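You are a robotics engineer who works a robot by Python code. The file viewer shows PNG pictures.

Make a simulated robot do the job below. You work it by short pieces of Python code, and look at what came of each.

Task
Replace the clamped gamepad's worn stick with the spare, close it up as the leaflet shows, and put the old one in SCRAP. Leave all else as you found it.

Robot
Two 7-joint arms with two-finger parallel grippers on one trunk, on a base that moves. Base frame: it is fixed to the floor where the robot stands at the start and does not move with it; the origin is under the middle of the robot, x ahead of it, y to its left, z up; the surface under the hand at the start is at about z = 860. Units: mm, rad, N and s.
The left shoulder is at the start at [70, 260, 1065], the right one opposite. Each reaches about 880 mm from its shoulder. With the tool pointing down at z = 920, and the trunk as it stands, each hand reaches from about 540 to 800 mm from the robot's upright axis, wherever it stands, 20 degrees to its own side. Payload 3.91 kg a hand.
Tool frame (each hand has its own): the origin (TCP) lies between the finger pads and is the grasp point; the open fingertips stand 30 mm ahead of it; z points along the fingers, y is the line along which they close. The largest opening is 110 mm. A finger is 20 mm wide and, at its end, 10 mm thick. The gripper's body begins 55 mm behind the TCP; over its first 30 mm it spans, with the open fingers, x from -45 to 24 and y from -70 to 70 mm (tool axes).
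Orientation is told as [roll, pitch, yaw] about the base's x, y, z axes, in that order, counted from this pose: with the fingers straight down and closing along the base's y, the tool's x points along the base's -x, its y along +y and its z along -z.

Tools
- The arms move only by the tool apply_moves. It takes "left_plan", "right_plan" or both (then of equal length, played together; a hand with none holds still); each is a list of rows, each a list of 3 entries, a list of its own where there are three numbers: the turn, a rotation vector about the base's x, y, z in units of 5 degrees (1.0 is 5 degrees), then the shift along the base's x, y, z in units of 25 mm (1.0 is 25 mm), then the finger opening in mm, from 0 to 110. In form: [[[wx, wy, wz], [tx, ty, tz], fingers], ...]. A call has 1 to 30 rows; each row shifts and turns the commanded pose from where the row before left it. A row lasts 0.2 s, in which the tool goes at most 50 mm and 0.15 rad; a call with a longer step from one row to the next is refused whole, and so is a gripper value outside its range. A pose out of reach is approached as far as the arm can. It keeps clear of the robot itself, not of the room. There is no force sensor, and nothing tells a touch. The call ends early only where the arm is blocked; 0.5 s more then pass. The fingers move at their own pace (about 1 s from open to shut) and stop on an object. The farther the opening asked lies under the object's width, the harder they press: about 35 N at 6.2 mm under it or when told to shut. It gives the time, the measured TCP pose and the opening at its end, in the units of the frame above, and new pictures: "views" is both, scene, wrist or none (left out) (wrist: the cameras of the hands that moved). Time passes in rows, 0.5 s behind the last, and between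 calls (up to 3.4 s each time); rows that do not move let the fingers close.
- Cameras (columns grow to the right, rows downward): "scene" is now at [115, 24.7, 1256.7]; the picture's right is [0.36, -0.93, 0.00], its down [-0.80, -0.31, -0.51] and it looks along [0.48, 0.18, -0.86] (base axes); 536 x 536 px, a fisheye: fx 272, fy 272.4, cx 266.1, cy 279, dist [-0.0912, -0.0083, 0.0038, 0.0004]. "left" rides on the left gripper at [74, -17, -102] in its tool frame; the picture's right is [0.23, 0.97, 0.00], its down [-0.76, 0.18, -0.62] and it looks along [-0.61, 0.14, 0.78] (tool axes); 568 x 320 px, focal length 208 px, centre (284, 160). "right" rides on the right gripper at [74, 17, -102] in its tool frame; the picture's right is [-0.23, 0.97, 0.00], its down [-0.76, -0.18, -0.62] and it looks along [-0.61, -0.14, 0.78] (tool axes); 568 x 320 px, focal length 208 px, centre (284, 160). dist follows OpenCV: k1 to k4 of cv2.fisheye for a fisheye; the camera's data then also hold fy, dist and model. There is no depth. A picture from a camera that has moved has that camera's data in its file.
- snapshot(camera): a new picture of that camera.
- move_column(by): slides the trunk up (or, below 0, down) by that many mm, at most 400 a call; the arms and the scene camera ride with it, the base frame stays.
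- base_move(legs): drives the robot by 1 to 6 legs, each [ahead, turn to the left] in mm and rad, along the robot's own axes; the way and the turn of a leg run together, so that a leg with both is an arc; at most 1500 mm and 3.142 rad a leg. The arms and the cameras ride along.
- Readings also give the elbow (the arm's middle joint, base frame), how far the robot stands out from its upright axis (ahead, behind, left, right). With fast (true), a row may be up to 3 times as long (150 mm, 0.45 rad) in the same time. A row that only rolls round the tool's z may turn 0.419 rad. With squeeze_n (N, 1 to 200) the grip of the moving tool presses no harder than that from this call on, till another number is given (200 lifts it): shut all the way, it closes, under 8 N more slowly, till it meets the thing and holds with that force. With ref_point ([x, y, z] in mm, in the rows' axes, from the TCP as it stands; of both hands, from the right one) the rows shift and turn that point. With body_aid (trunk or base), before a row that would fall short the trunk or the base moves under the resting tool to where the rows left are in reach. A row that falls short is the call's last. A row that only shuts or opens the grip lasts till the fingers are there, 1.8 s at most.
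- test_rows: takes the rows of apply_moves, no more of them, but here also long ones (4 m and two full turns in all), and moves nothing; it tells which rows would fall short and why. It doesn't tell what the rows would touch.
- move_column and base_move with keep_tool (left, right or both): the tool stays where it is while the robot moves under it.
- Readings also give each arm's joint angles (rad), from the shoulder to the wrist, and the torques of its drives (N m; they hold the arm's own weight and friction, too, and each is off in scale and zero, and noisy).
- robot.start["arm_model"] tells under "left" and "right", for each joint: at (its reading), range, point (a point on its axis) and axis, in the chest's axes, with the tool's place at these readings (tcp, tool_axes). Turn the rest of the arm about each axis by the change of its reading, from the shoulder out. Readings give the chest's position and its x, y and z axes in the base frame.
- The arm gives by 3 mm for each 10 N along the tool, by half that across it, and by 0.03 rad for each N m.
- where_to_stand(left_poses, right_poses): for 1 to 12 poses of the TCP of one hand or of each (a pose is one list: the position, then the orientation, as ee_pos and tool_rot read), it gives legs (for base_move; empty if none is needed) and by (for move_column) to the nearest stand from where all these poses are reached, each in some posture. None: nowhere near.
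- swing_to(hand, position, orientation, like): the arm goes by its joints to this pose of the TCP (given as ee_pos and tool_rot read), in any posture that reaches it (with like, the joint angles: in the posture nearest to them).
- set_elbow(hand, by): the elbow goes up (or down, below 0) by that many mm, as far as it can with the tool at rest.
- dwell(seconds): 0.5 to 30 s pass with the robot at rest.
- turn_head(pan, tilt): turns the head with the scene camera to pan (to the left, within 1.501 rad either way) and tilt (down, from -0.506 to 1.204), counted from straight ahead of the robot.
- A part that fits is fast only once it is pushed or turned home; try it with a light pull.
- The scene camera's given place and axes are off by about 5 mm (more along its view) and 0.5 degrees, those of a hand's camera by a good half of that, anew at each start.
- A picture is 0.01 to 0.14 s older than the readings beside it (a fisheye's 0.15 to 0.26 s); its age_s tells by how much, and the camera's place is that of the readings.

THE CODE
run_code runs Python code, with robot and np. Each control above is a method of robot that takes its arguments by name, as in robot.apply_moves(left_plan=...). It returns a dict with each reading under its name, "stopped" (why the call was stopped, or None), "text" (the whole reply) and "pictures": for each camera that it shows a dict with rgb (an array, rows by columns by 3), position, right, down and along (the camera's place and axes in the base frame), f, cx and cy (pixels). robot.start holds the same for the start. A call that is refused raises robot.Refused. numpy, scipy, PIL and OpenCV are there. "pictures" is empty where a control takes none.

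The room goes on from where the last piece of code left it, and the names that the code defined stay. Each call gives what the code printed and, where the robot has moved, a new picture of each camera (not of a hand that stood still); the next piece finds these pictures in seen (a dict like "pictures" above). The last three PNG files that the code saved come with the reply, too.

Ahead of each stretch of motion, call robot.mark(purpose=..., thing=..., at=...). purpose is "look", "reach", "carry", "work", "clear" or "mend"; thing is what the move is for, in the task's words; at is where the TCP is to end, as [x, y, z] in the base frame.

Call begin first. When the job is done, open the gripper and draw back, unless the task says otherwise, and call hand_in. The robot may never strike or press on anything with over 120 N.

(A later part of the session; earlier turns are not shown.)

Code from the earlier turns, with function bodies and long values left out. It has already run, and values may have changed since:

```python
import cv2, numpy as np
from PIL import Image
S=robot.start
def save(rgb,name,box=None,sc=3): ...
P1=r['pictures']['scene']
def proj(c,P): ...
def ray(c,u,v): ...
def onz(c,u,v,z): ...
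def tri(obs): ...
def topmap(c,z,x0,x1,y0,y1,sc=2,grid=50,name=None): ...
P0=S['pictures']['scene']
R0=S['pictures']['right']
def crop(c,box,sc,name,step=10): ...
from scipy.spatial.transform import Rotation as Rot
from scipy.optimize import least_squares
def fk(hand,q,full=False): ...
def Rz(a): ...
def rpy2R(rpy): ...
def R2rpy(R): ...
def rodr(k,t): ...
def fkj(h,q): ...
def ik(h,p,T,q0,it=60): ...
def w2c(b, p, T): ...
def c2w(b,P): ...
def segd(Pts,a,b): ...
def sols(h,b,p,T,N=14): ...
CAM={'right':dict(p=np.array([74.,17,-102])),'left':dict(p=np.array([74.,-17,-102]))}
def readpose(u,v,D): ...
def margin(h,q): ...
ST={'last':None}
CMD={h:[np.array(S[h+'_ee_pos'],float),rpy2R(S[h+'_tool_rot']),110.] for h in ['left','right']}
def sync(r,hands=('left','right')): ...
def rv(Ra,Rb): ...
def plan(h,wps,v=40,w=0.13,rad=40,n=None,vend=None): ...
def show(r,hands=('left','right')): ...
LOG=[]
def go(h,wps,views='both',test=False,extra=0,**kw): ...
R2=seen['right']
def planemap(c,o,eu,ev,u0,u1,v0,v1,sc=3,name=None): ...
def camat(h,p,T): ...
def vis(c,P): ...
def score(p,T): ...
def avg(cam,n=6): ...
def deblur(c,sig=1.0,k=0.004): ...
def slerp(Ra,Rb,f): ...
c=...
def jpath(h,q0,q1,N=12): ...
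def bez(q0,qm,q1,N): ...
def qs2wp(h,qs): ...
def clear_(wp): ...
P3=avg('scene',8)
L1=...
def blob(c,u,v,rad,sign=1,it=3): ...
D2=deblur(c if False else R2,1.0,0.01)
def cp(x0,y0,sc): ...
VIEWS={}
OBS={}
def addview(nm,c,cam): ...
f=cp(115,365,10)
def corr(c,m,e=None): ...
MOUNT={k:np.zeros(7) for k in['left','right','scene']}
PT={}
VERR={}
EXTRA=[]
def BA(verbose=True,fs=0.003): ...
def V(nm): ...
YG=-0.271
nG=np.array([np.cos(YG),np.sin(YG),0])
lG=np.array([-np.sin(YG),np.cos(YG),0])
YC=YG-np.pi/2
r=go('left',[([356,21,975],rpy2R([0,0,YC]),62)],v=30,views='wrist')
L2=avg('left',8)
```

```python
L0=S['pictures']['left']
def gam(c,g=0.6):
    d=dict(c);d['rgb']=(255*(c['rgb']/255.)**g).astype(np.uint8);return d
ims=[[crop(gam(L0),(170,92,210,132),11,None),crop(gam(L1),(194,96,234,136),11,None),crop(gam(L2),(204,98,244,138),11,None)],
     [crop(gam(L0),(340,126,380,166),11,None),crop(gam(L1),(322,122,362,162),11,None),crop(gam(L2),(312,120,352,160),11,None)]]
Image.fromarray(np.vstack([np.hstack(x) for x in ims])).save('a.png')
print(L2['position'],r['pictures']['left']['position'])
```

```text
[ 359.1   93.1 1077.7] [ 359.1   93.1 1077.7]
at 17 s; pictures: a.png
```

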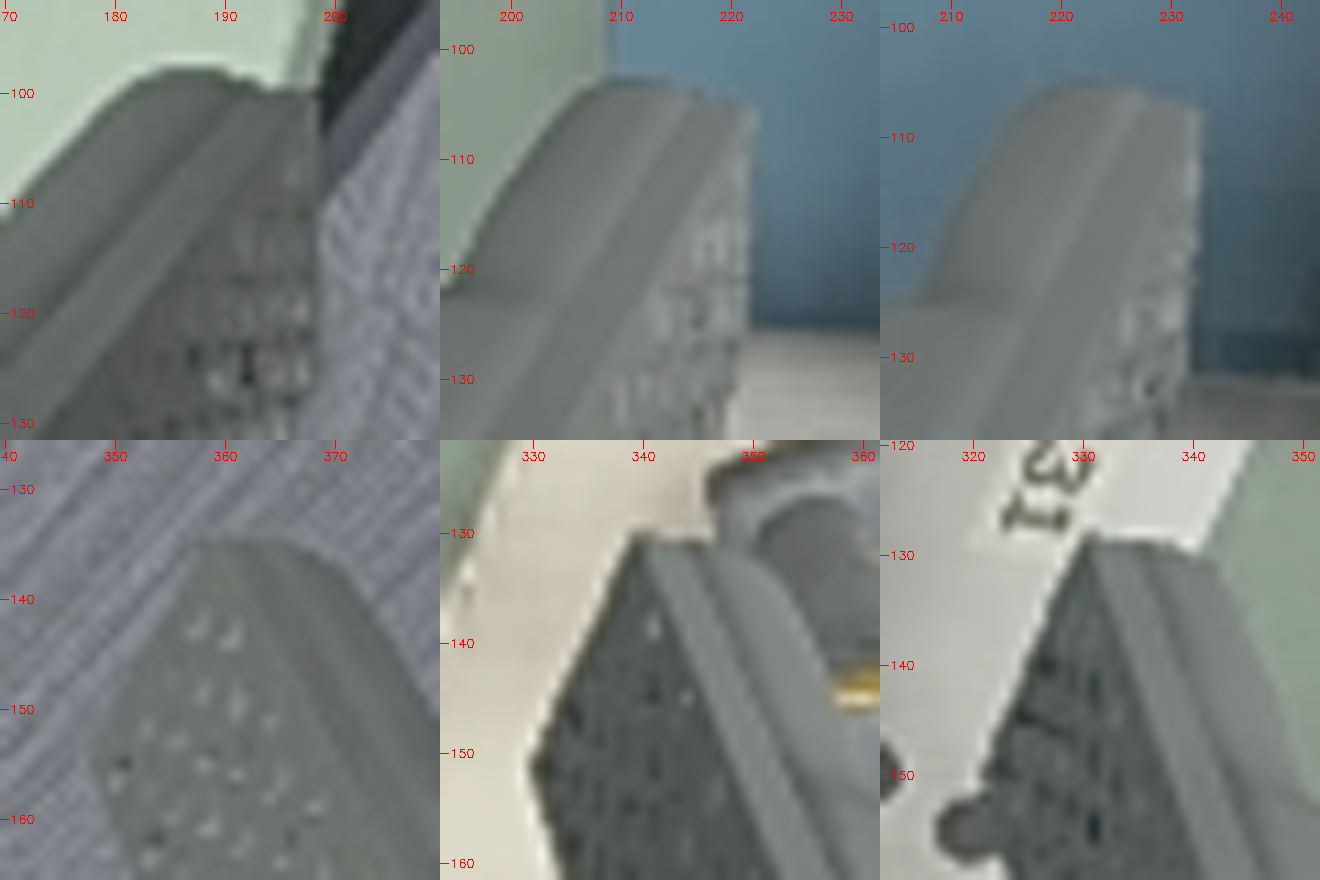

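```python
def nomcam(h):
    Rc=CAM[h]['R'];U,_,Vv=np.linalg.svd(Rc);Rc=U@Vv
    return dict(position=CAM[h]['p'].copy(),right=Rc[:,0],down=Rc[:,1],along=Rc[:,2],f=207.9,cx=284.,cy=160.)
FT={'left':[],'right':[]}
for gap,a,b in [(110,cp(170,92,11)(318,91),cp(340,126,11)(197,540-440)),(80,cp(194,96,11)(757-440,102),cp(322,122,11)(638-440,534-440)),(62,cp(204,98,11)(1203-880,104),cp(312,120,11)(1087-880,534-440))]:
    FT['left']+=[((10,-gap/2,30),a),((10,gap/2,30),b)]
FT['left']+=[((-10,55,30),cp(340,126,11)(88,752-440)),((-10,40,30),cp(322,122,11)(527-440,768-440))]
c=corr(nomcam('left'),MOUNT['left'])
for P,uv in FT['left']:print(P,np.round(uv,1),(proj(c,P)-uv).round(1))
print('tri',tri([(dict(c,position=c['position']-[0,P[1],0]),*uv) for P,uv in FT['left'][:6]]))
print('tri far',tri([(dict(c,position=c['position']-[0,P[1],0]),*uv) for P,uv in FT['left'][6:]]))
addview('L2',L2,'left');f=cp(170,0,6)
OBS['L2']=dict(dp=f(1090,346),bNL=f(841,902),bNR=f(800,954),bFR=f(861,983),sFR=f(852,1069),tL=f(739,457),tR=f(627,908),kNR=f(462,950),kFR=f(735,1001),kNL=f(586,142),kFL=f(992,256))
for v in OBS:
    if v!='L2' and v!='L1':OBS[v].pop('kNR',None)
BA()
```

```text
(10, -55.0, 30) [198.4  99.8] [ 3.8 -0.7]
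(10, 55.0, 30) [357.4 134.6] [ 0.1 -2.2]
(10, -40.0, 30) [222.3 104.8] [ 3.2 -0.7]
(10, 40.0, 30) [339.5 130. ] [-1.2 -1.8]
(10, -31.0, 30) [232.9 107. ] [6.3 0. ]
(10, 31.0, 30) [330.3 128. ] [-3.8 -2.3]
(-10, 55, 30) [347.5 153.9] [-1.2 -0. ]
(-10, 40, 30) [329.4 151.3] [-1.1 -1. ]
tri (array([11.953, -1.253, 23.747]), [array([-1.37, -0.14]), array([ 2.22, -0.24]), array([-0.79,  0.09]), array([0.09, 0.02]), array([2.97, 0.96]), array([-3.05, -0.61])])
tri far (array([-10.109,   0.944,  29.726]), [array([-0.08,  0.49]), array([ 0.08, -0.49])])
L1 rms 0.14 worst kFL 0.51 err [ 0.7 -0.4  0.4] [-0. -0.  0.]
P0 rms 0.18 worst kNL 0.37 err [-0.2 -0.3 -0.4] [-0.  0. -0.]
P1 rms 0.13 worst dp 0.43 err [0.3 0.  0.4] [-0.    -0.     0.001]
P3 rms 0.1 worst sFR 0.2 err [-0.1 -0.1 -0.1] [-0.  0. -0.]
R0 rms 0.22 worst kFR 0.49 err [0.1 0.6 0.2] [ 0. -0.  0.]
R2 rms 0.13 worst tR 0.43 err [-0.1 -0.3 -0.1] [-0.  0. -0.]
L2 rms 0.2 worst kFL 0.57 err [-0.6  0.4 -0.4] [ 0.  0. -0.]
left [ 0.7 -0.5  0.8] [ 0.     0.004 -0.001  0.001] sd [1.687 1.798 2.335 0.004 0.004 0.004 0.003]
right [ 4.   0.  -3.4] [-0.003 -0.     0.005  0.   ] sd [1.858 1.807 2.239 0.004 0.004 0.004 0.003]
scene [5.4 3.5 5.5] [-0.005  0.004 -0.005 -0.001] sd [1.524 1.895 2.355 0.003 0.003 0.003 0.002]
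bFL [390.5 -35.  907.4] [1.7 1.7 2.8]
bFR [384.1 -45.9 907.1] [1.6 1.6 2.7]
bNL [379.9 -28.3 907.2] [1.6 1.6 2.7]
bNR [373.4 -39.  907.2] [1.6 1.6 2.7]
cL [331.3 133.6 907.5] [1.6 1.7 2.7]
cR [275.9 -63.9 908.5] [1.4 1.4 2.8]
dp [407.8  55.2 906.9] [1.7 1.7 2.7]
kFL [392.   67.8 917.7] [1.7 1.7 2.7]
kFR [362.2 -40.2 917.8] [1.6 1.6 2.7]
kNL [347.9  79.8 917.2] [1.5 1.6 2.6]
kNR [317.3 -30.9 913.9] [2.2 4.9 6.9]
sFL [445.2 104.3 873.2] [1.9 1.9 2.8]
sFR [388.5 -97.2 874.4] [1.7 1.7 2.9]
sNL [308.2 142.1 873.6] [1.6 1.7 2.8]
sNR [251.1 -59.  876.9] [1.7 1.4 4.1]
tL [363.5  50.7 931.5] [1.6 1.6 2.6]
tR [346.3 -10.8 931.3] [1.5 1.5 2.6]
at 17 s; pictures: none, as the robot has not moved
```

```python
L2b=avg('left',4);print(L2b['position'],L2b['along'],L2['along'],seen['left']['position'])
Image.fromarray(np.vstack([np.hstack([crop(gam(c),(204,98,244,138),11,None) for c in(L2,L2b,seen['left'])]),np.hstack([crop(gam(c),(312,120,352,160),11,None) for c in(L2,L2b,seen['left'])])])).save('a.png')
```

```text
[ 359.1   93.1 1077.7] [-0.027 -0.62  -0.784] [-0.027 -0.62  -0.784] [ 359.1   93.1 1077.7]
at 17 s; pictures: a.png
```

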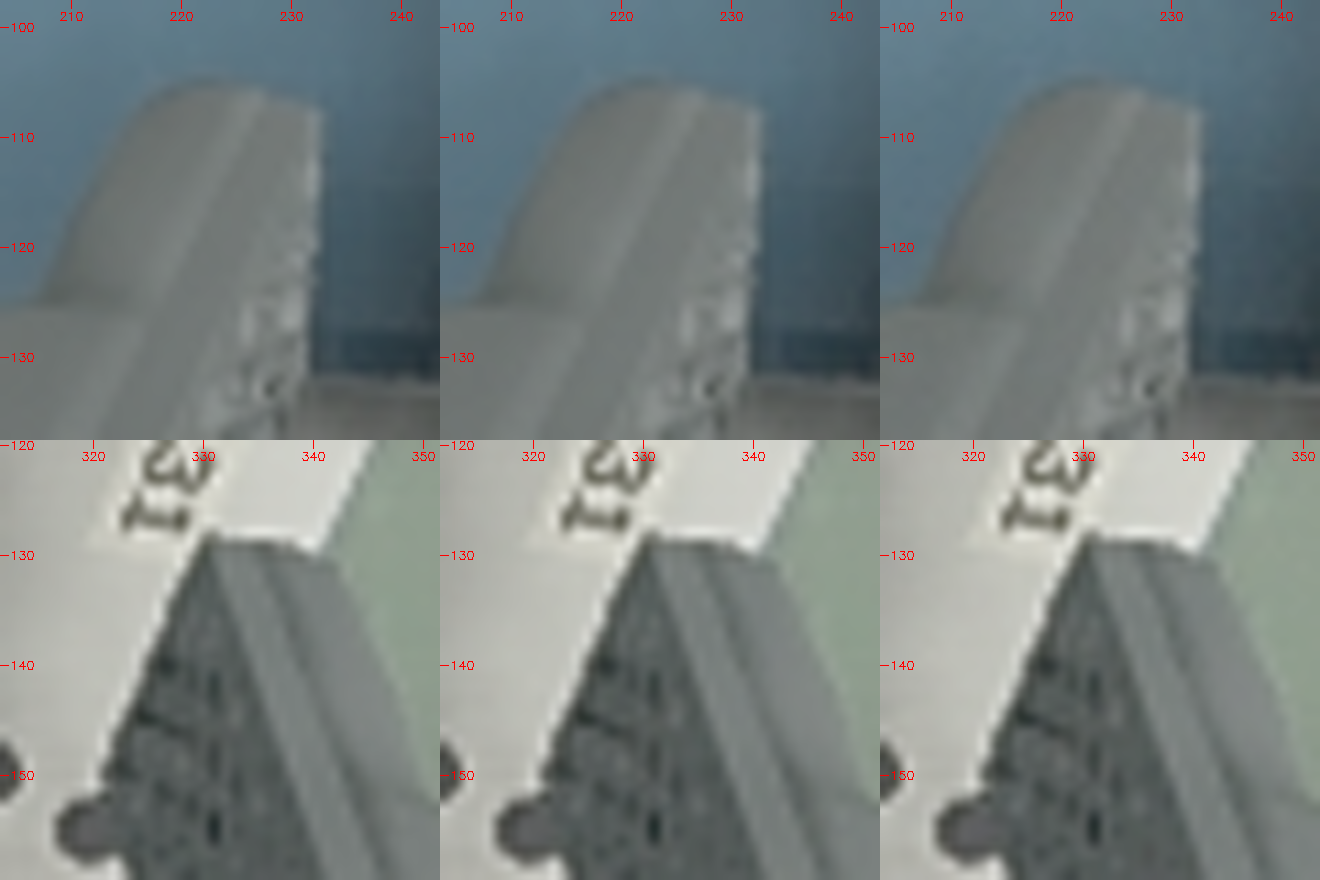

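```python
for i in(4,5):
    P,uv=FT['left'][i];FT['left'][i]=((10,np.sign(P[1])*65.9/2,30),uv)
c=corr(nomcam('left'),MOUNT['left'])
for P,uv in FT['left']:print(P,np.round(uv,1),(proj(c,P)-uv).round(1))
print('tri',tri([(dict(c,position=c['position']-[0,P[1],0]),*uv) for P,uv in FT['left'][:6]]))
def ftres(M,E,P):
    o=[]
    for h in FT:
        if FT[h]:
            c=corr(nomcam(h),M[h]);o.append(((proj(c,np.array([x[0] for x in FT[h]],float))-np.array([x[1] for x in FT[h]]))/0.8).ravel())
    return np.concatenate(o)
EXTRA[:]=[ftres];OBS['L2'].pop('kNR');BA()
c=corr(nomcam('left'),MOUNT['left'])
for P,uv in FT['left']:print(P,np.round(uv,1),(proj(c,P)-uv).round(1))
```

```text
(10, -55.0, 30) [198.4  99.8] [ 5.2 -1. ]
(10, 55.0, 30) [357.4 134.6] [ 1.6 -2.3]
(10, -40.0, 30) [222.3 104.8] [ 4.5 -1. ]
(10, 40.0, 30) [339.5 130. ] [ 0.2 -1.9]
(10, np.float64(-32.95), 30) [232.9 107. ] [ 4.7 -0.8]
(10, np.float64(32.95), 30) [330.3 128. ] [ 0.2 -1.9]
(-10, 55, 30) [347.5 153.9] [ 0.1 -0.2]
(-10, 40, 30) [329.4 151.3] [ 0.2 -1.2]
tri (array([10.775, -1.961, 25.368]), [array([-0.25,  0.06]), array([ 1.36, -0.39]), array([-0.02,  0.22]), array([-0.57, -0.09]), array([0.51, 0.41]), array([-0.92, -0.13])])
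L1 rms 0.14 worst kFL 0.52 err [ 0.5 -0.3  0.6] [-0. -0.  0.]
P0 rms 0.18 worst kNL 0.38 err [-0.2 -0.5 -0.5] [-0.  0. -0.]
P1 rms 0.14 worst dp 0.45 err [0.3 0.1 0.3] [-0.    -0.     0.001]
P3 rms 0.1 worst sFR 0.22 err [-0.  -0.1  0. ] [-0.  0. -0.]
R0 rms 0.22 worst kFR 0.5 err [ 0.1  0.5 -0. ] [ 0. -0. -0.]
R2 rms 0.13 worst tR 0.43 err [-0.1 -0.2 -0. ] [-0.  0. -0.]
L2 rms 0.2 worst kFL 0.55 err [-0.7  0.4 -0.5] [ 0.  0. -0.]
left [ 2.3 -2.2  4.9] [0.001 0.004 0.001 0.001] sd [0.668 0.581 0.791 0.004 0.004 0.003 0.003]
right [ 2.9 -0.9 -0.2] [-0.003 -0.002  0.006  0.   ] sd [1.503 1.447 1.464 0.003 0.003 0.003 0.003]
scene [6.2 5.  8.8] [-0.005  0.005 -0.003 -0.001] sd [1.387 1.506 1.689 0.003 0.003 0.003 0.002]
bFL [392.  -36.7 902.8] [0.9 0.8 1.4]
bFR [385.6 -47.6 902.5] [0.8 0.9 1.3]
bNL [381.3 -29.9 902.6] [0.8 0.8 1.3]
bNR [374.8 -40.6 902.6] [0.8 0.8 1.3]
cL [332.9 132.5 903.1] [0.8 0.8 1.4]
cR [277.  -65.4 903.7] [0.8 0.8 1.5]
dp [409.4  53.8 902.4] [0.8 0.8 1.3]
kFL [393.6  66.5 913.3] [0.8 0.7 1.3]
kFR [363.5 -41.8 913.2] [0.8 0.8 1.2]
kNL [349.4  78.6 912.7] [0.7 0.7 1.3]
sFL [447.  102.9 868.6] [1.  0.9 1.5]
sFR [389.9 -99.1 869.6] [1.  1.  1.5]
sNL [309.8 141.1 869.1] [0.8 0.8 1.5]
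sNR [252.1 -60.4 871.9] [1.3 0.9 3.3]
tL [365.   49.4 927.1] [0.7 0.7 1.2]
tR [347.7 -12.3 926.8] [0.7 0.8 1.2]
(10, -55.0, 30) [198.4  99.8] [ 0.1 -0.1]
(10, 55.0, 30) [357.4 134.6] [ 1.4 -0.9]
(10, -40.0, 30) [222.3 104.8] [0.3 0. ]
(10, 40.0, 30) [339.5 130. ] [-0.5 -0.5]
(10, np.float64(-32.95), 30) [232.9 107. ] [0.8 0.2]
(10, np.float64(32.95), 30) [330.3 128. ] [-0.8 -0.6]
(-10, 55, 30) [347.5 153.9] [-0.3  1.7]
(-10, 40, 30) [329.4 151.3] [-0.7  0.7]
at 17 s; pictures: none, as the robot has not moved
```

```python
def tcp_of(c,h):
    m=corr(nomcam(h),MOUNT[h]);Rm=np.stack([m['right'],m['down'],m['along']],1);Rc=np.stack([c['right'],c['down'],c['along']],1)
    T=Rc@Rm.T;return c['position']-T@m['position'],T
_plan=plan
def plan(h,wps,**kw):
    rows,end,path=_plan(h,wps,**kw)
    tg=[CMD[h][2]]+[w[2] for w in wps if len(w)>2 and w[2] is not None]
    # openings go as steps: take the next target value
    k=0
    seq=[tg[0]]
    for x in tg[1:]:
        if x!=seq[-1]:seq.append(x)
    for row in rows:
        while k<len(seq)-1 and abs(row[2]-seq[k])>1e-6 and (row[2]-seq[k])*(seq[k+1]-seq[k])>0: k+=1
        row[2]=float(seq[k]) if k==len(seq)-1 or True else row[2]
    return rows,end,path
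def grip(h,g,views='wrist',**kw):
    r=robot.apply_moves(**{h+'_plan':[[[0,0,0],[0,0,0],g]]},views=views,**kw);CMD[h][2]=g;ST['last']=r;LOG.append(r);show(r,(h,));return r
p,T=tcp_of(V('L2'),'left');print(p,R2rpy(T),CMD['left'][0])
p1,T1=tcp_of(V('L1'),'left');print(p1,R2rpy(T1))
CC=(PT['tL']+PT['tR'])/2;print(CC,(PT['kNL']+PT['kFR'])/2)
```

```text
[354.939  18.116 974.919] [-0.002  0.004 -1.841] [356.  21. 975.]
[ 385.316   74.163 1089.068] [ 0.002  0.003 -1.834]
[356.354  18.584 926.924] [356.462  18.423 912.975]
at 17 s; pictures: none, as the robot has not moved
```

```python
CMD['left'][2]=66.
r=go('left',[([357.3,20.6,934.3],None,None)],v=15,views='wrist')
L3=avg('left',6);crop(L3,(190,0,400,210),6,'a.png')
def pnp(c,obs,P=None,prior=(1.5,0.004)):
    P=P or PT;ks=[k for k in obs if k in P];X=np.array([P[k] for k in ks]);U=np.array([obs[k] for k in ks]);se=np.r_[[prior[0]]*3,[prior[1]]*3]
    s=least_squares(lambda e:np.r_[e,((proj(corr(c,np.zeros(6),e*se),X)-U)/0.25).ravel()],np.zeros(6),loss='soft_l1',f_scale=2)
    d=corr(c,np.zeros(6),s.x*se);print('pnp',(s.x*se).round(4),'rms',np.sqrt(((proj(d,X)-U)**2).mean()).round(2));return d
cc=corr(L3,MOUNT['left']);print({k:proj(cc,PT[k]).round(1) for k in PT})
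```

```text
t 18.3 stopped None
left pos [357.6, 19.7, 933.4] err [ 0.3 -0.9 -0.9] rot [0.0, 0.003, -1.841] rerr [ 0.003 -0.001  0.001] gap 65.8
   q [1.728, -0.127, -2.18, 2.023, -0.937, -0.112, 1.792] tq [17.45, 1.73, 6.27, 0.12, -0.23, 0.02, 0.06] elb [438.9, 185.9, 1340.7]
chest [-0.5, 1.4, 1299.8] [-1.4, -0.7, 0.001]
{'bFL': array([323.3, 184.4]), 'bFR': array([315.2, 192.9]), 'bNL': array([311.3, 178.9]), 'bNR': array([303.3, 187.9]), 'cL': array([ 198.1, -136.4]), 'cR': array([201.2, 209.9]), 'dp': array([364.1,  75.3]), 'kFL': array([344.7,  57.5]), 'kFR': array([290.9, 198.4]), 'kNL': array([257.5,  34.4]), 'kNR': array([234.1, 191.7]), 'sFL': array([429. , -33.6]), 'sFR': array([313.2, 202.1]), 'sNL': array([ 167.7, -127.5]), 'sNR': array([186. , 183.6]), 'tL': array([291.2, 101.7]), 'tR': array([268.4, 185.8])}
at 18 s; pictures: scene, left, a.png
```

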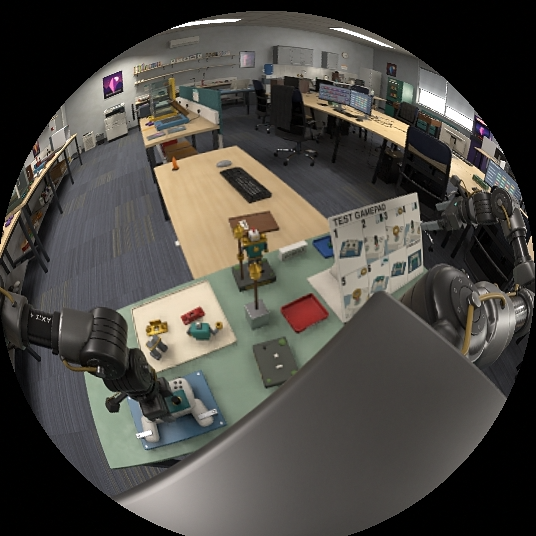

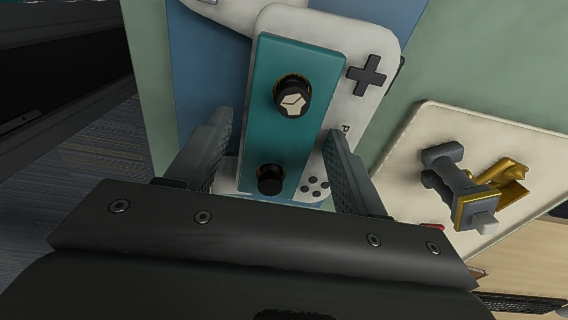

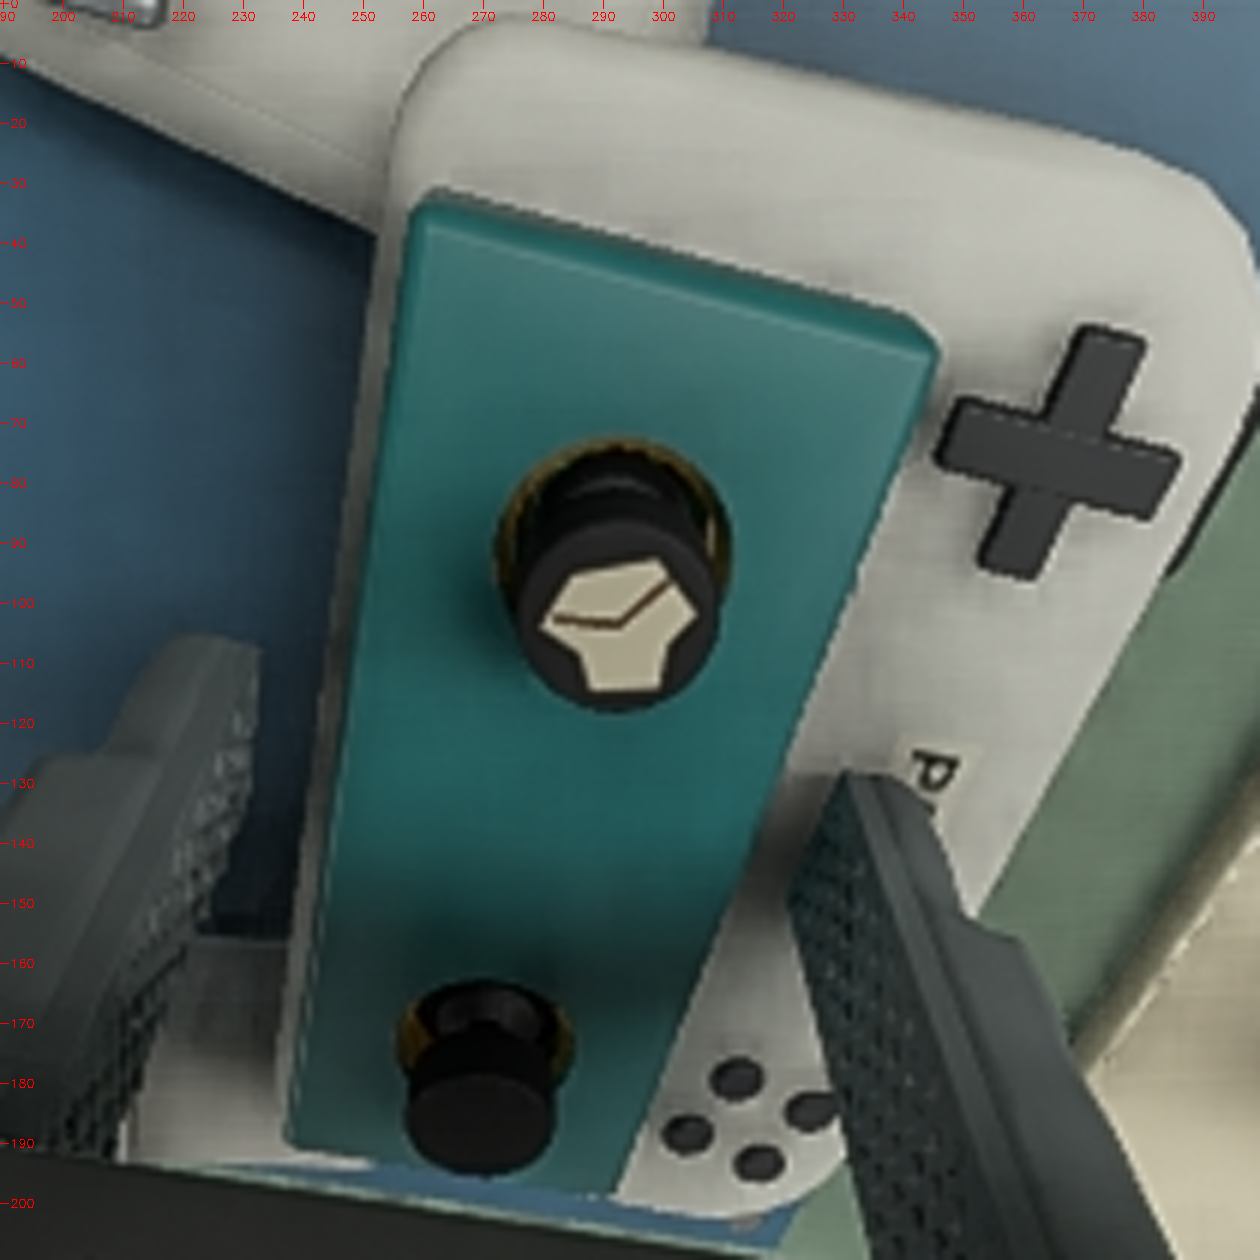

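```python
addview('L3',L3,'left');f=cp(190,0,6)
OBS['L3']=dict(dp=f(1059,456),bNL=f(737,1079),bNR=f(688,1134),bFR=f(759,1163),tL=f(618,616),tR=f(480,1126),kNL=f(412,213),kFL=f(942,356),
  w1=f(659,557),w2=f(698,613),w3=f(660,689),w4=f(588,692),w5=f(539,626),w6=f(618,624))
f=cp(170,0,6);OBS['L2'].update(w1=f(773,405),w2=f(801,455),w3=f(773,517),w4=f(720,519),w5=f(680,464),w6=f(742,462))
BA(False)
for v in['L1','L2','L3']:
    p,T=tcp_of(V(v),'left');print(v,p,R2rpy(T),VERR[v][:3])
CC=(PT['tL']+PT['tR'])/2;print(CC,(PT['kNL']+PT['kFR'])/2,'tool frame',T.T@(CC-p))
print({k:PT[k].round(1) for k in PT})
```

```text
L1 [ 385.386   74.165 1089.258] [ 0.002  0.003 -1.834] [ 0.6   -0.269  0.823]
L2 [355.15   18.061 975.221] [-0.002  0.004 -1.841] [-0.514  0.35  -0.137]
L3 [356.856  19.117 933.603] [-0.     0.005 -1.842] [-0.344  0.049 -0.511]
[356.606  18.583 927.418] [356.651  18.371 913.52 ] tool frame [-0.613 -0.097  6.182]
{'bFL': array([392.2, -36.7, 903.3]), 'bFR': array([385.8, -47.6, 902.8]), 'bNL': array([381.7, -29.9, 902.9]), 'bNR': array([375. , -40.6, 902.9]), 'cL': array([333.1, 132.4, 903.7]), 'cR': array([277.2, -65.4, 904.1]), 'dp': array([409.7,  53.8, 902.9]), 'kFL': array([393.7,  66.3, 914.2]), 'kFR': array([363.8, -41.8, 913.6]), 'kNL': array([349.5,  78.5, 913.4]), 'kNR': array([317.3, -30.9, 913.9]), 'sFL': array([447.1, 102.9, 869.3]), 'sFR': array([390.2, -99.1, 870. ]), 'sNL': array([310.1, 141. , 869.6]), 'sNR': array([252.4, -60.4, 872.3]), 'tL': array([365.2,  49.5, 927.5]), 'tR': array([348. , -12.3, 927.4]), 'w1': array([368.6,  55.6, 930.2]), 'w2': array([372.1,  49.4, 927.3]), 'w3': array([368.8,  43.1, 928.7]), 'w4': array([362.5,  43.3, 929. ]), 'w5': array([358.4,  49.3, 928.4]), 'w6': array([365.2,  49.4, 928.8])}
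at 18 s; pictures: none, as the robot has not moved
```

```python
r=grip('left',0)
L4=avg('left',6);crop(L4,(190,0,400,210),6,'a.png')
COVER_GRASP=[CMD['left'][0].copy(),CMD['left'][1].copy()]
```

```text
t 19.2 stopped stopped in row 1 (left hand): the arm was blocked; the commanded pose is now the measured one
left pos [357.2, 19.0, 934.0] err [-0.1 -1.6 -0.3] rot [0.01, 0.003, -1.842] rerr [ 0.   -0.01 -0.  ] gap 50.1
   q [1.73, -0.131, -2.178, 2.035, -0.941, -0.129, 1.806] tq [17.84, 0.76, 6.99, 0.02, -0.14, 0.22, -0.02] elb [439.8, 181.5, 1341.7]
chest [0.6, -0.4, 1301.6] [-1.4, -0.7, 0.001]
at 19 s; pictures: scene, left, a.png
```

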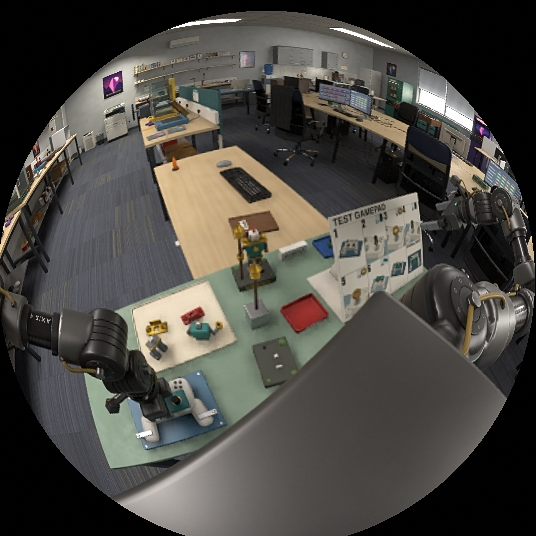

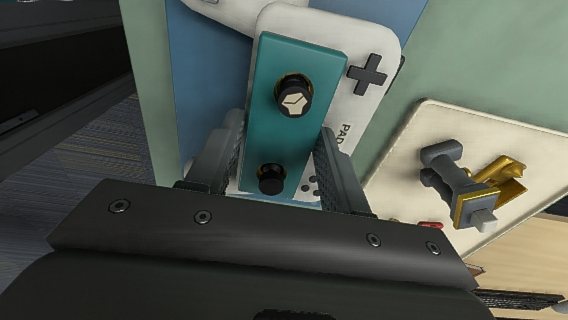

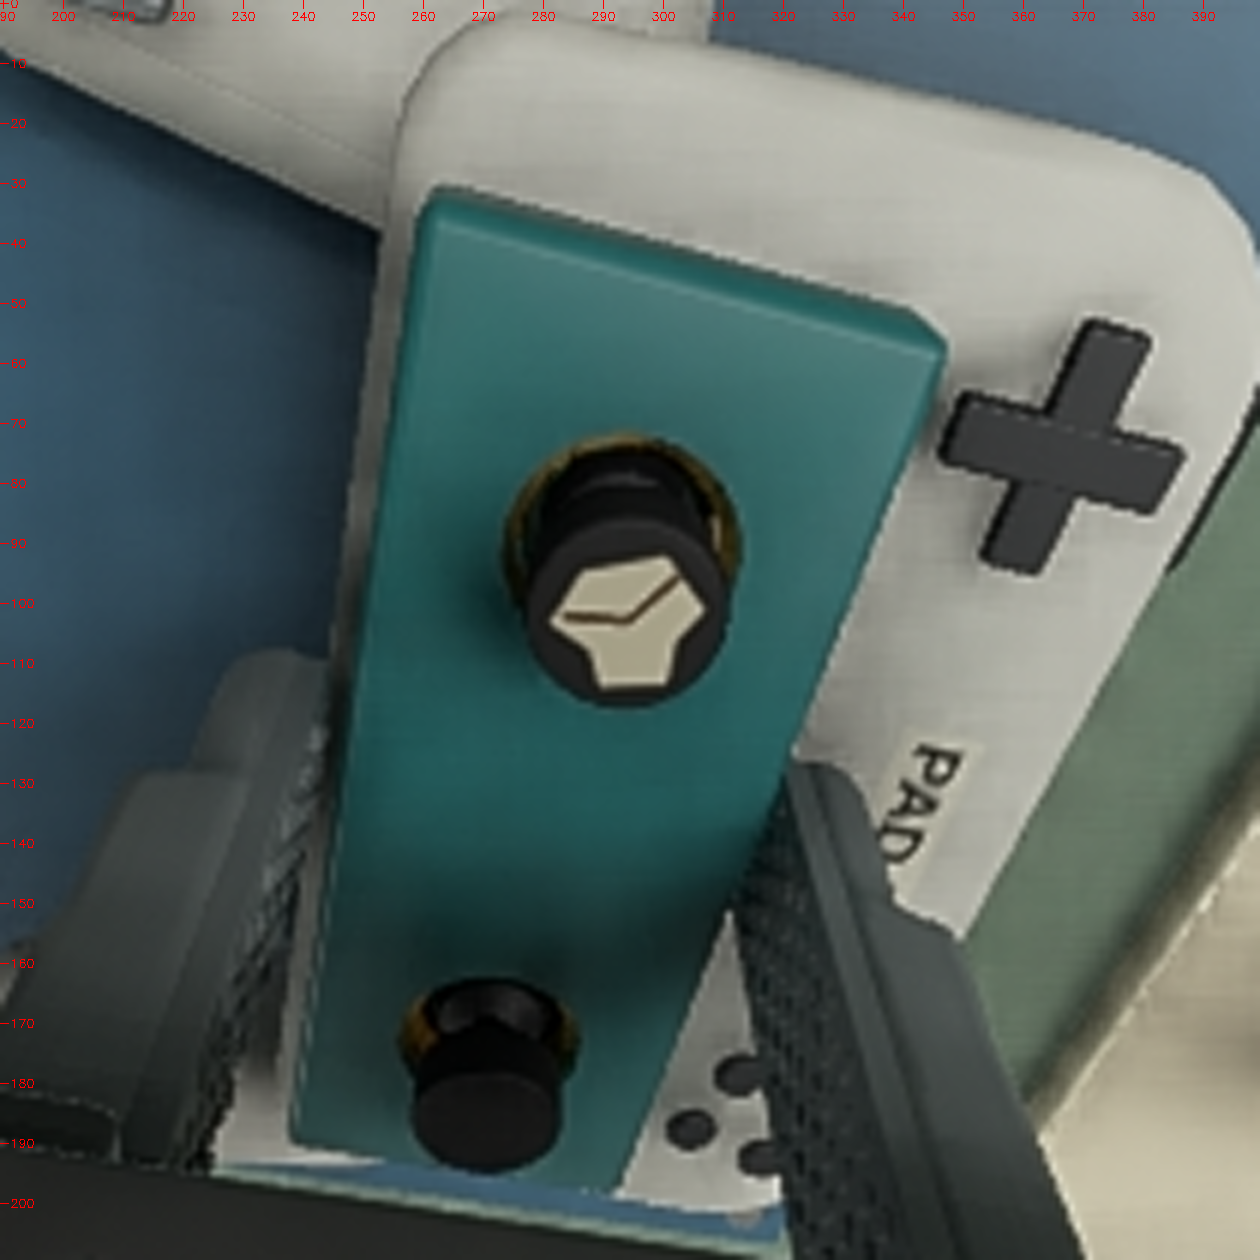

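```python
sync(r,('left',));CMD['left'][2]=50.
f=cp(190,0,6)
addview('L4',L4,'left')
OBS['L4']=dict(dp=f(1062,451),bNL=f(739,1076),bNR=f(691,1129),tL=f(627,612),tR=f(487,1123),kNL=f(418,210),kFL=f(948,353),w1=f(667,554),w2=f(706,609),w3=f(668,685),w4=f(597,689),w5=f(548,622),w6=f(626,621))
BA(False)
p,T=tcp_of(V('L4'),'left');print(p,R2rpy(T))
O=np.r_[CC[:2],0]
def gmap(c,z,n0,n1,l0,l1,sc=8,o=None,grid=0):
    o=O if o is None else o
    im=planemap(c,np.r_[o[:2],z],-lG,nG,-l1,-l0,n0,n1,sc).copy()
    if grid:
        for x in np.arange(np.ceil(n0/grid)*grid,n1,grid):
            Y=int(round((n1-x)*sc));cv2.line(im,(0,Y),(10,Y),(255,0,0),1);cv2.putText(im,str(int(x)),(12,Y+4),0,0.4,(255,0,0),1)
        for y in np.arange(np.ceil(l0/grid)*grid,l1,grid):
            X=int(round((l1-y)*sc));cv2.line(im,(X,0),(X,10),(255,0,0),1);cv2.putText(im,str(int(y)),(X-8,22),0,0.4,(255,0,0),1)
    return im
# plane sweep on the label and on the D-pad
for nm,box in[('label',(30,46,0,20)),('dpad',(28,56,34,62)),('btn',(28,52,-62,-38))]:
    out=[]
    for z in np.arange(896,912,1.):
        ims=[gmap(V(v),z,*box,2).astype(float).mean(2).ravel() for v in['L1','L2','P0','P1']]
        C=np.corrcoef(ims);out.append(C[np.triu_indices(4,1)].mean())
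    print(nm,np.round(out,2),896+np.argmax(out))
Image.fromarray(np.vstack([gmap(V('L4'),903,-40,60,-70,85,7,grid=10),gmap(V('P0'),903,-45,30,-70,85,7,grid=10)])).save('a.png')
```

```text
[356.236  18.665 933.436] [ 0.011  0.005 -1.841]
label [ 0.3   0.32  0.34  0.38  0.41  0.44  0.44  0.37  0.25  0.13  0.07  0.05  0.01 -0.03 -0.07 -0.07] 901
dpad [0.41 0.48 0.56 0.65 0.75 0.83 0.89 0.91 0.89 0.83 0.75 0.66 0.57 0.49 0.42 0.36] 903
btn [0.1  0.18 0.3  0.46 0.62 0.78 0.88 0.89 0.82 0.69 0.55 0.41 0.31 0.24 0.22 0.23] 903
at 19 s; pictures: a.png
```

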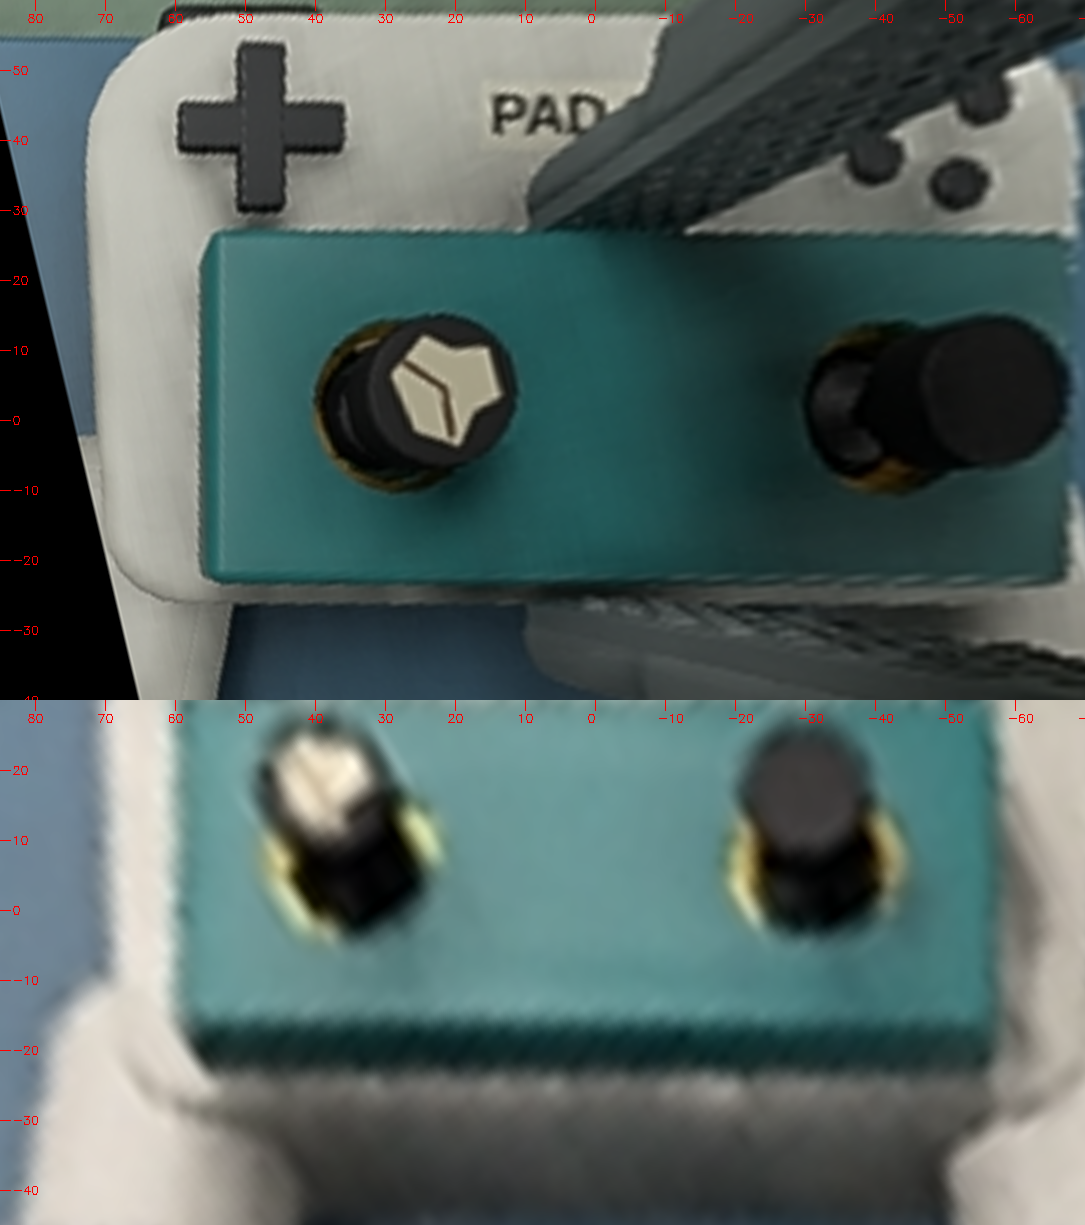

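```python
robot.mark(purpose="mend",thing="gamepad's cover",at=[357,19,937])
r=go('left',[([357.4,19.6,937.2],rpy2R([0,0,YC]),56)],n=2,views='none')
robot.mark(purpose="reach",thing="gamepad's cover",at=[357,19,937])
r=grip('left',0)
L5=avg('left',6);crop(L5,(190,0,400,210),6,'a.png')
```

```text
t 19.8 stopped None
left pos [357.2, 23.2, 937.5] err [-0.2  3.6  0.3] rot [-0.001, 0.0, -1.841] rerr [0.    0.001 0.001] gap 56.2
   q [1.735, -0.12, -2.173, 2.037, -0.939, -0.112, 1.799] tq [18.31, 1.89, 7.04, 0.41, -0.28, -0.05, 0.08] elb [439.1, 187.8, 1342.1]
chest [0.4, -0.5, 1301.7] [-1.4, -0.7, 0.001]
t 21.0 stopped None
left pos [357.0, 20.9, 936.7] err [-0.4  1.3 -0.5] rot [-0.005, 0.001, -1.838] rerr [0.002 0.005 0.004] gap 46.0
   q [1.735, -0.12, -2.173, 2.033, -0.939, -0.108, 1.799] tq [17.04, 1.25, 6.66, 1.3, -0.31, 0.54, 0.06] elb [439.1, 187.8, 1342.1]
chest [0.6, -0.7, 1301.7] [-1.4, -0.7, 0.001]
at 21 s; pictures: scene, left, a.png
```

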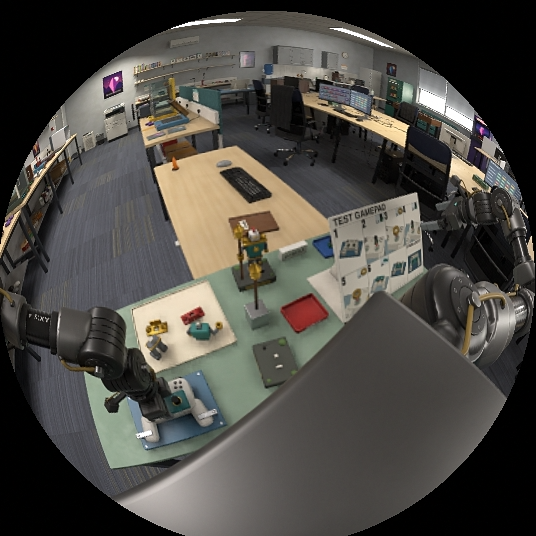

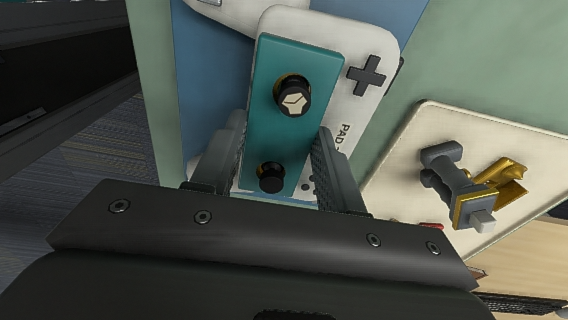

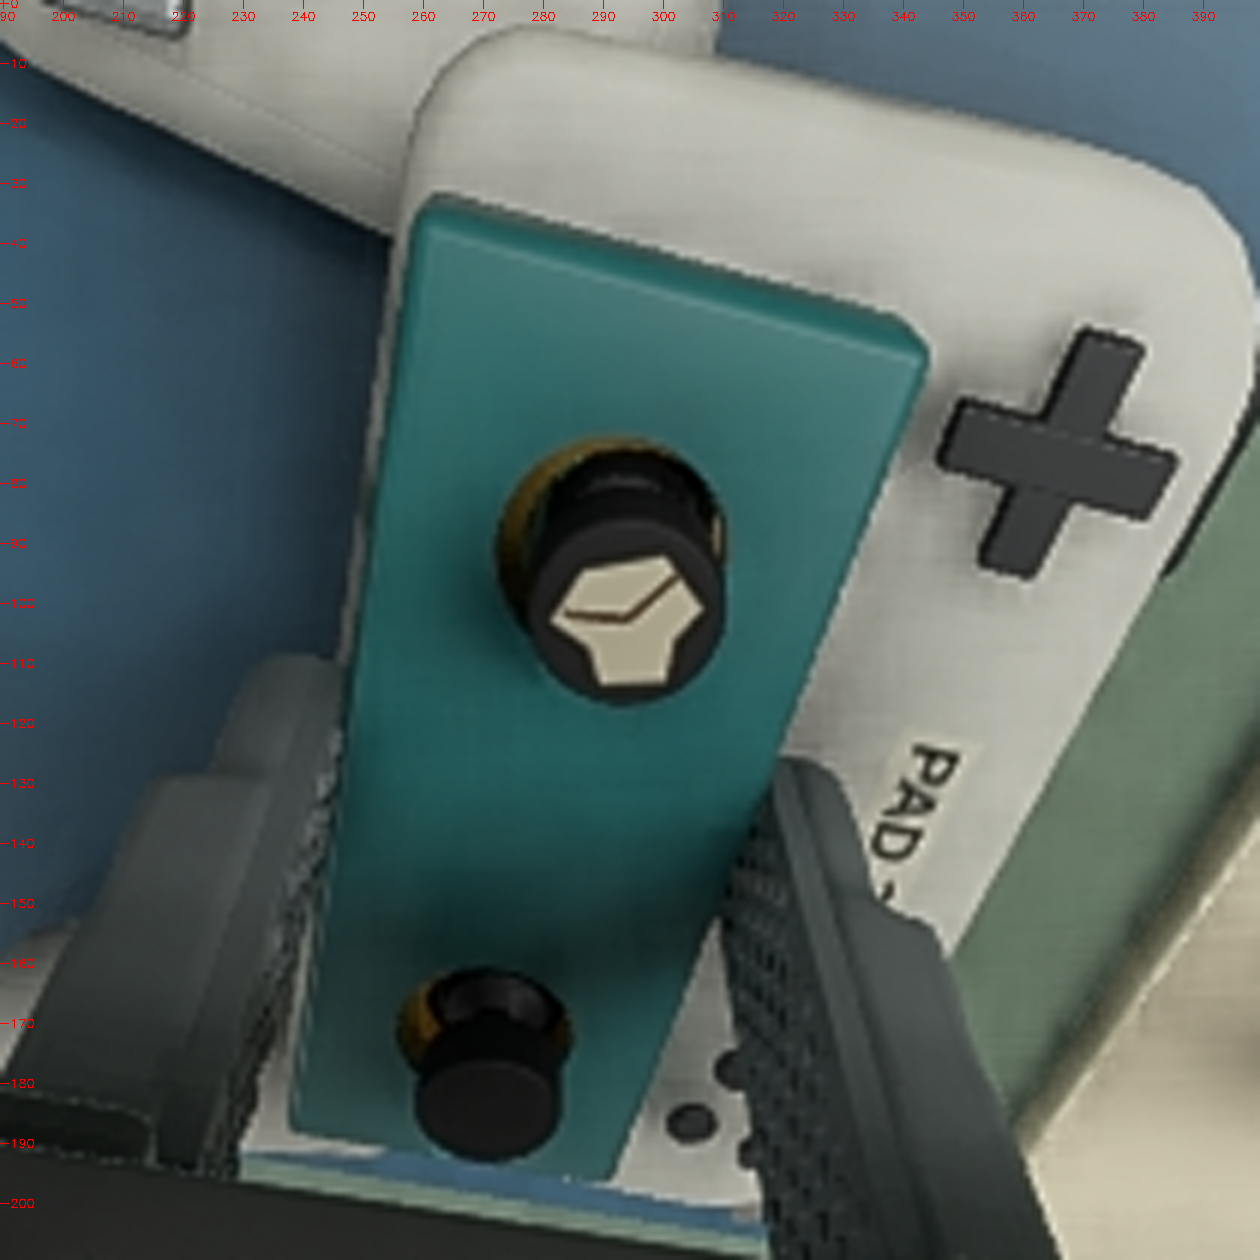

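```python
f=cp(190,0,6)
o5=dict(dp=f(1058,453),bNR=f(691,1124),tL=f(626,610),tR=f(489,1110),w1=f(666,554),w2=f(704,608),w3=f(667,682),w4=f(599,686),w5=f(550,620),w6=f(626,618))
addview('L5',L5,'left');OBS['L5']=o5;BA(False)
p,T=tcp_of(V('L5'),'left');print(p,R2rpy(T),'n,l',(p-O)@nG,(p-O)@lG)
Image.fromarray(np.hstack([crop(gam(c,0.6),(222,85,272,165),9,None) for c in(L3,L4,L5)])).save('a.png')
Image.fromarray(np.vstack([gmap(V(v),913.5,-35,35,-65,70,8,grid=5) for v in('L3','L5')])).save('b.png')
```

```text
[356.486  19.688 936.051] [-0.001  0.003 -1.84 ] n,l -0.41172675937088815 1.032599850286149
at 21 s; pictures: a.png, b.png
```

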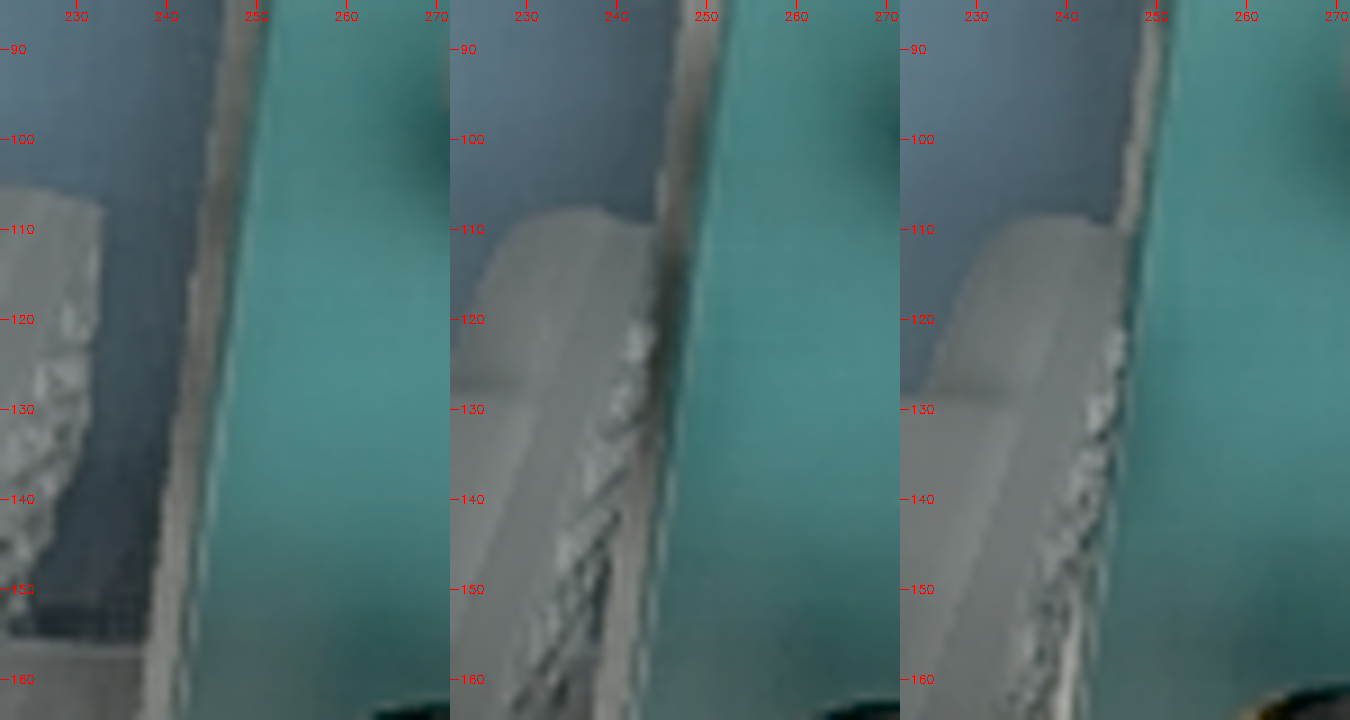

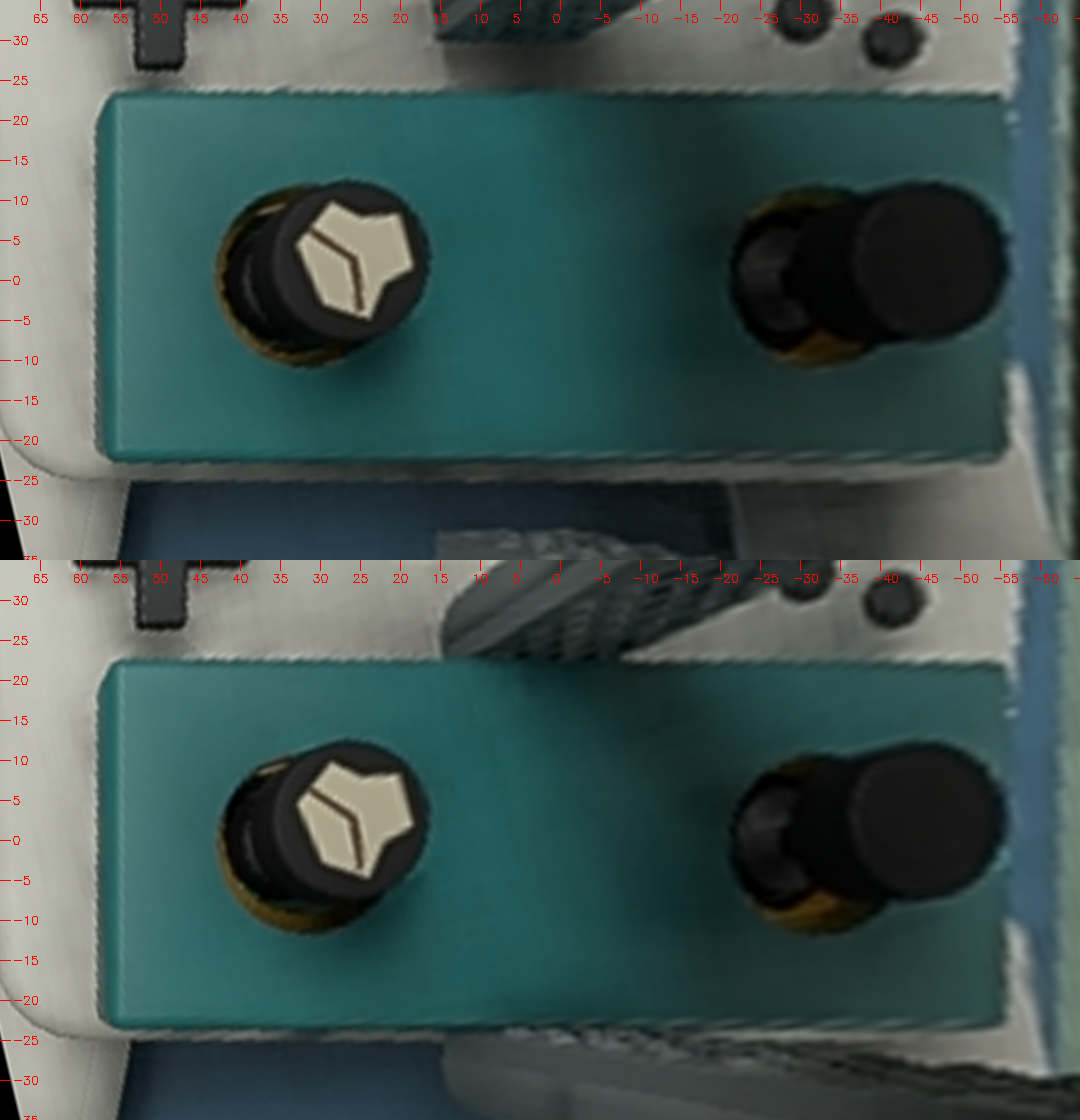

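```python
COVER_GRASP=[CMD['left'][0].copy(),CMD['left'][1].copy()]
robot.mark(purpose="work",thing="gamepad's cover",at=[357,20,950])
r=go('left',[(CMD['left'][0]+[0.4,-0.1,13],None,None)],v=3,views='wrist')
L6=avg('left',6);crop(L6,(190,0,400,210),6,'a.png')
```

```text
t 22.5 stopped None
left pos [356.0, 21.0, 949.5] err [-1.8  1.5 -0.7] rot [-0.008, 0.0, -1.838] rerr [0.002 0.008 0.004] gap 46.0
   q [1.761, -0.115, -2.15, 2.056, -0.949, -0.086, 1.815] tq [18.63, 1.88, 7.56, 0.26, -0.31, 0.2, 0.08] elb [440.1, 192.3, 1353.6]
chest [0.4, -0.7, 1301.7] [-1.4, -0.7, 0.001]
at 23 s; pictures: scene, left, a.png
```

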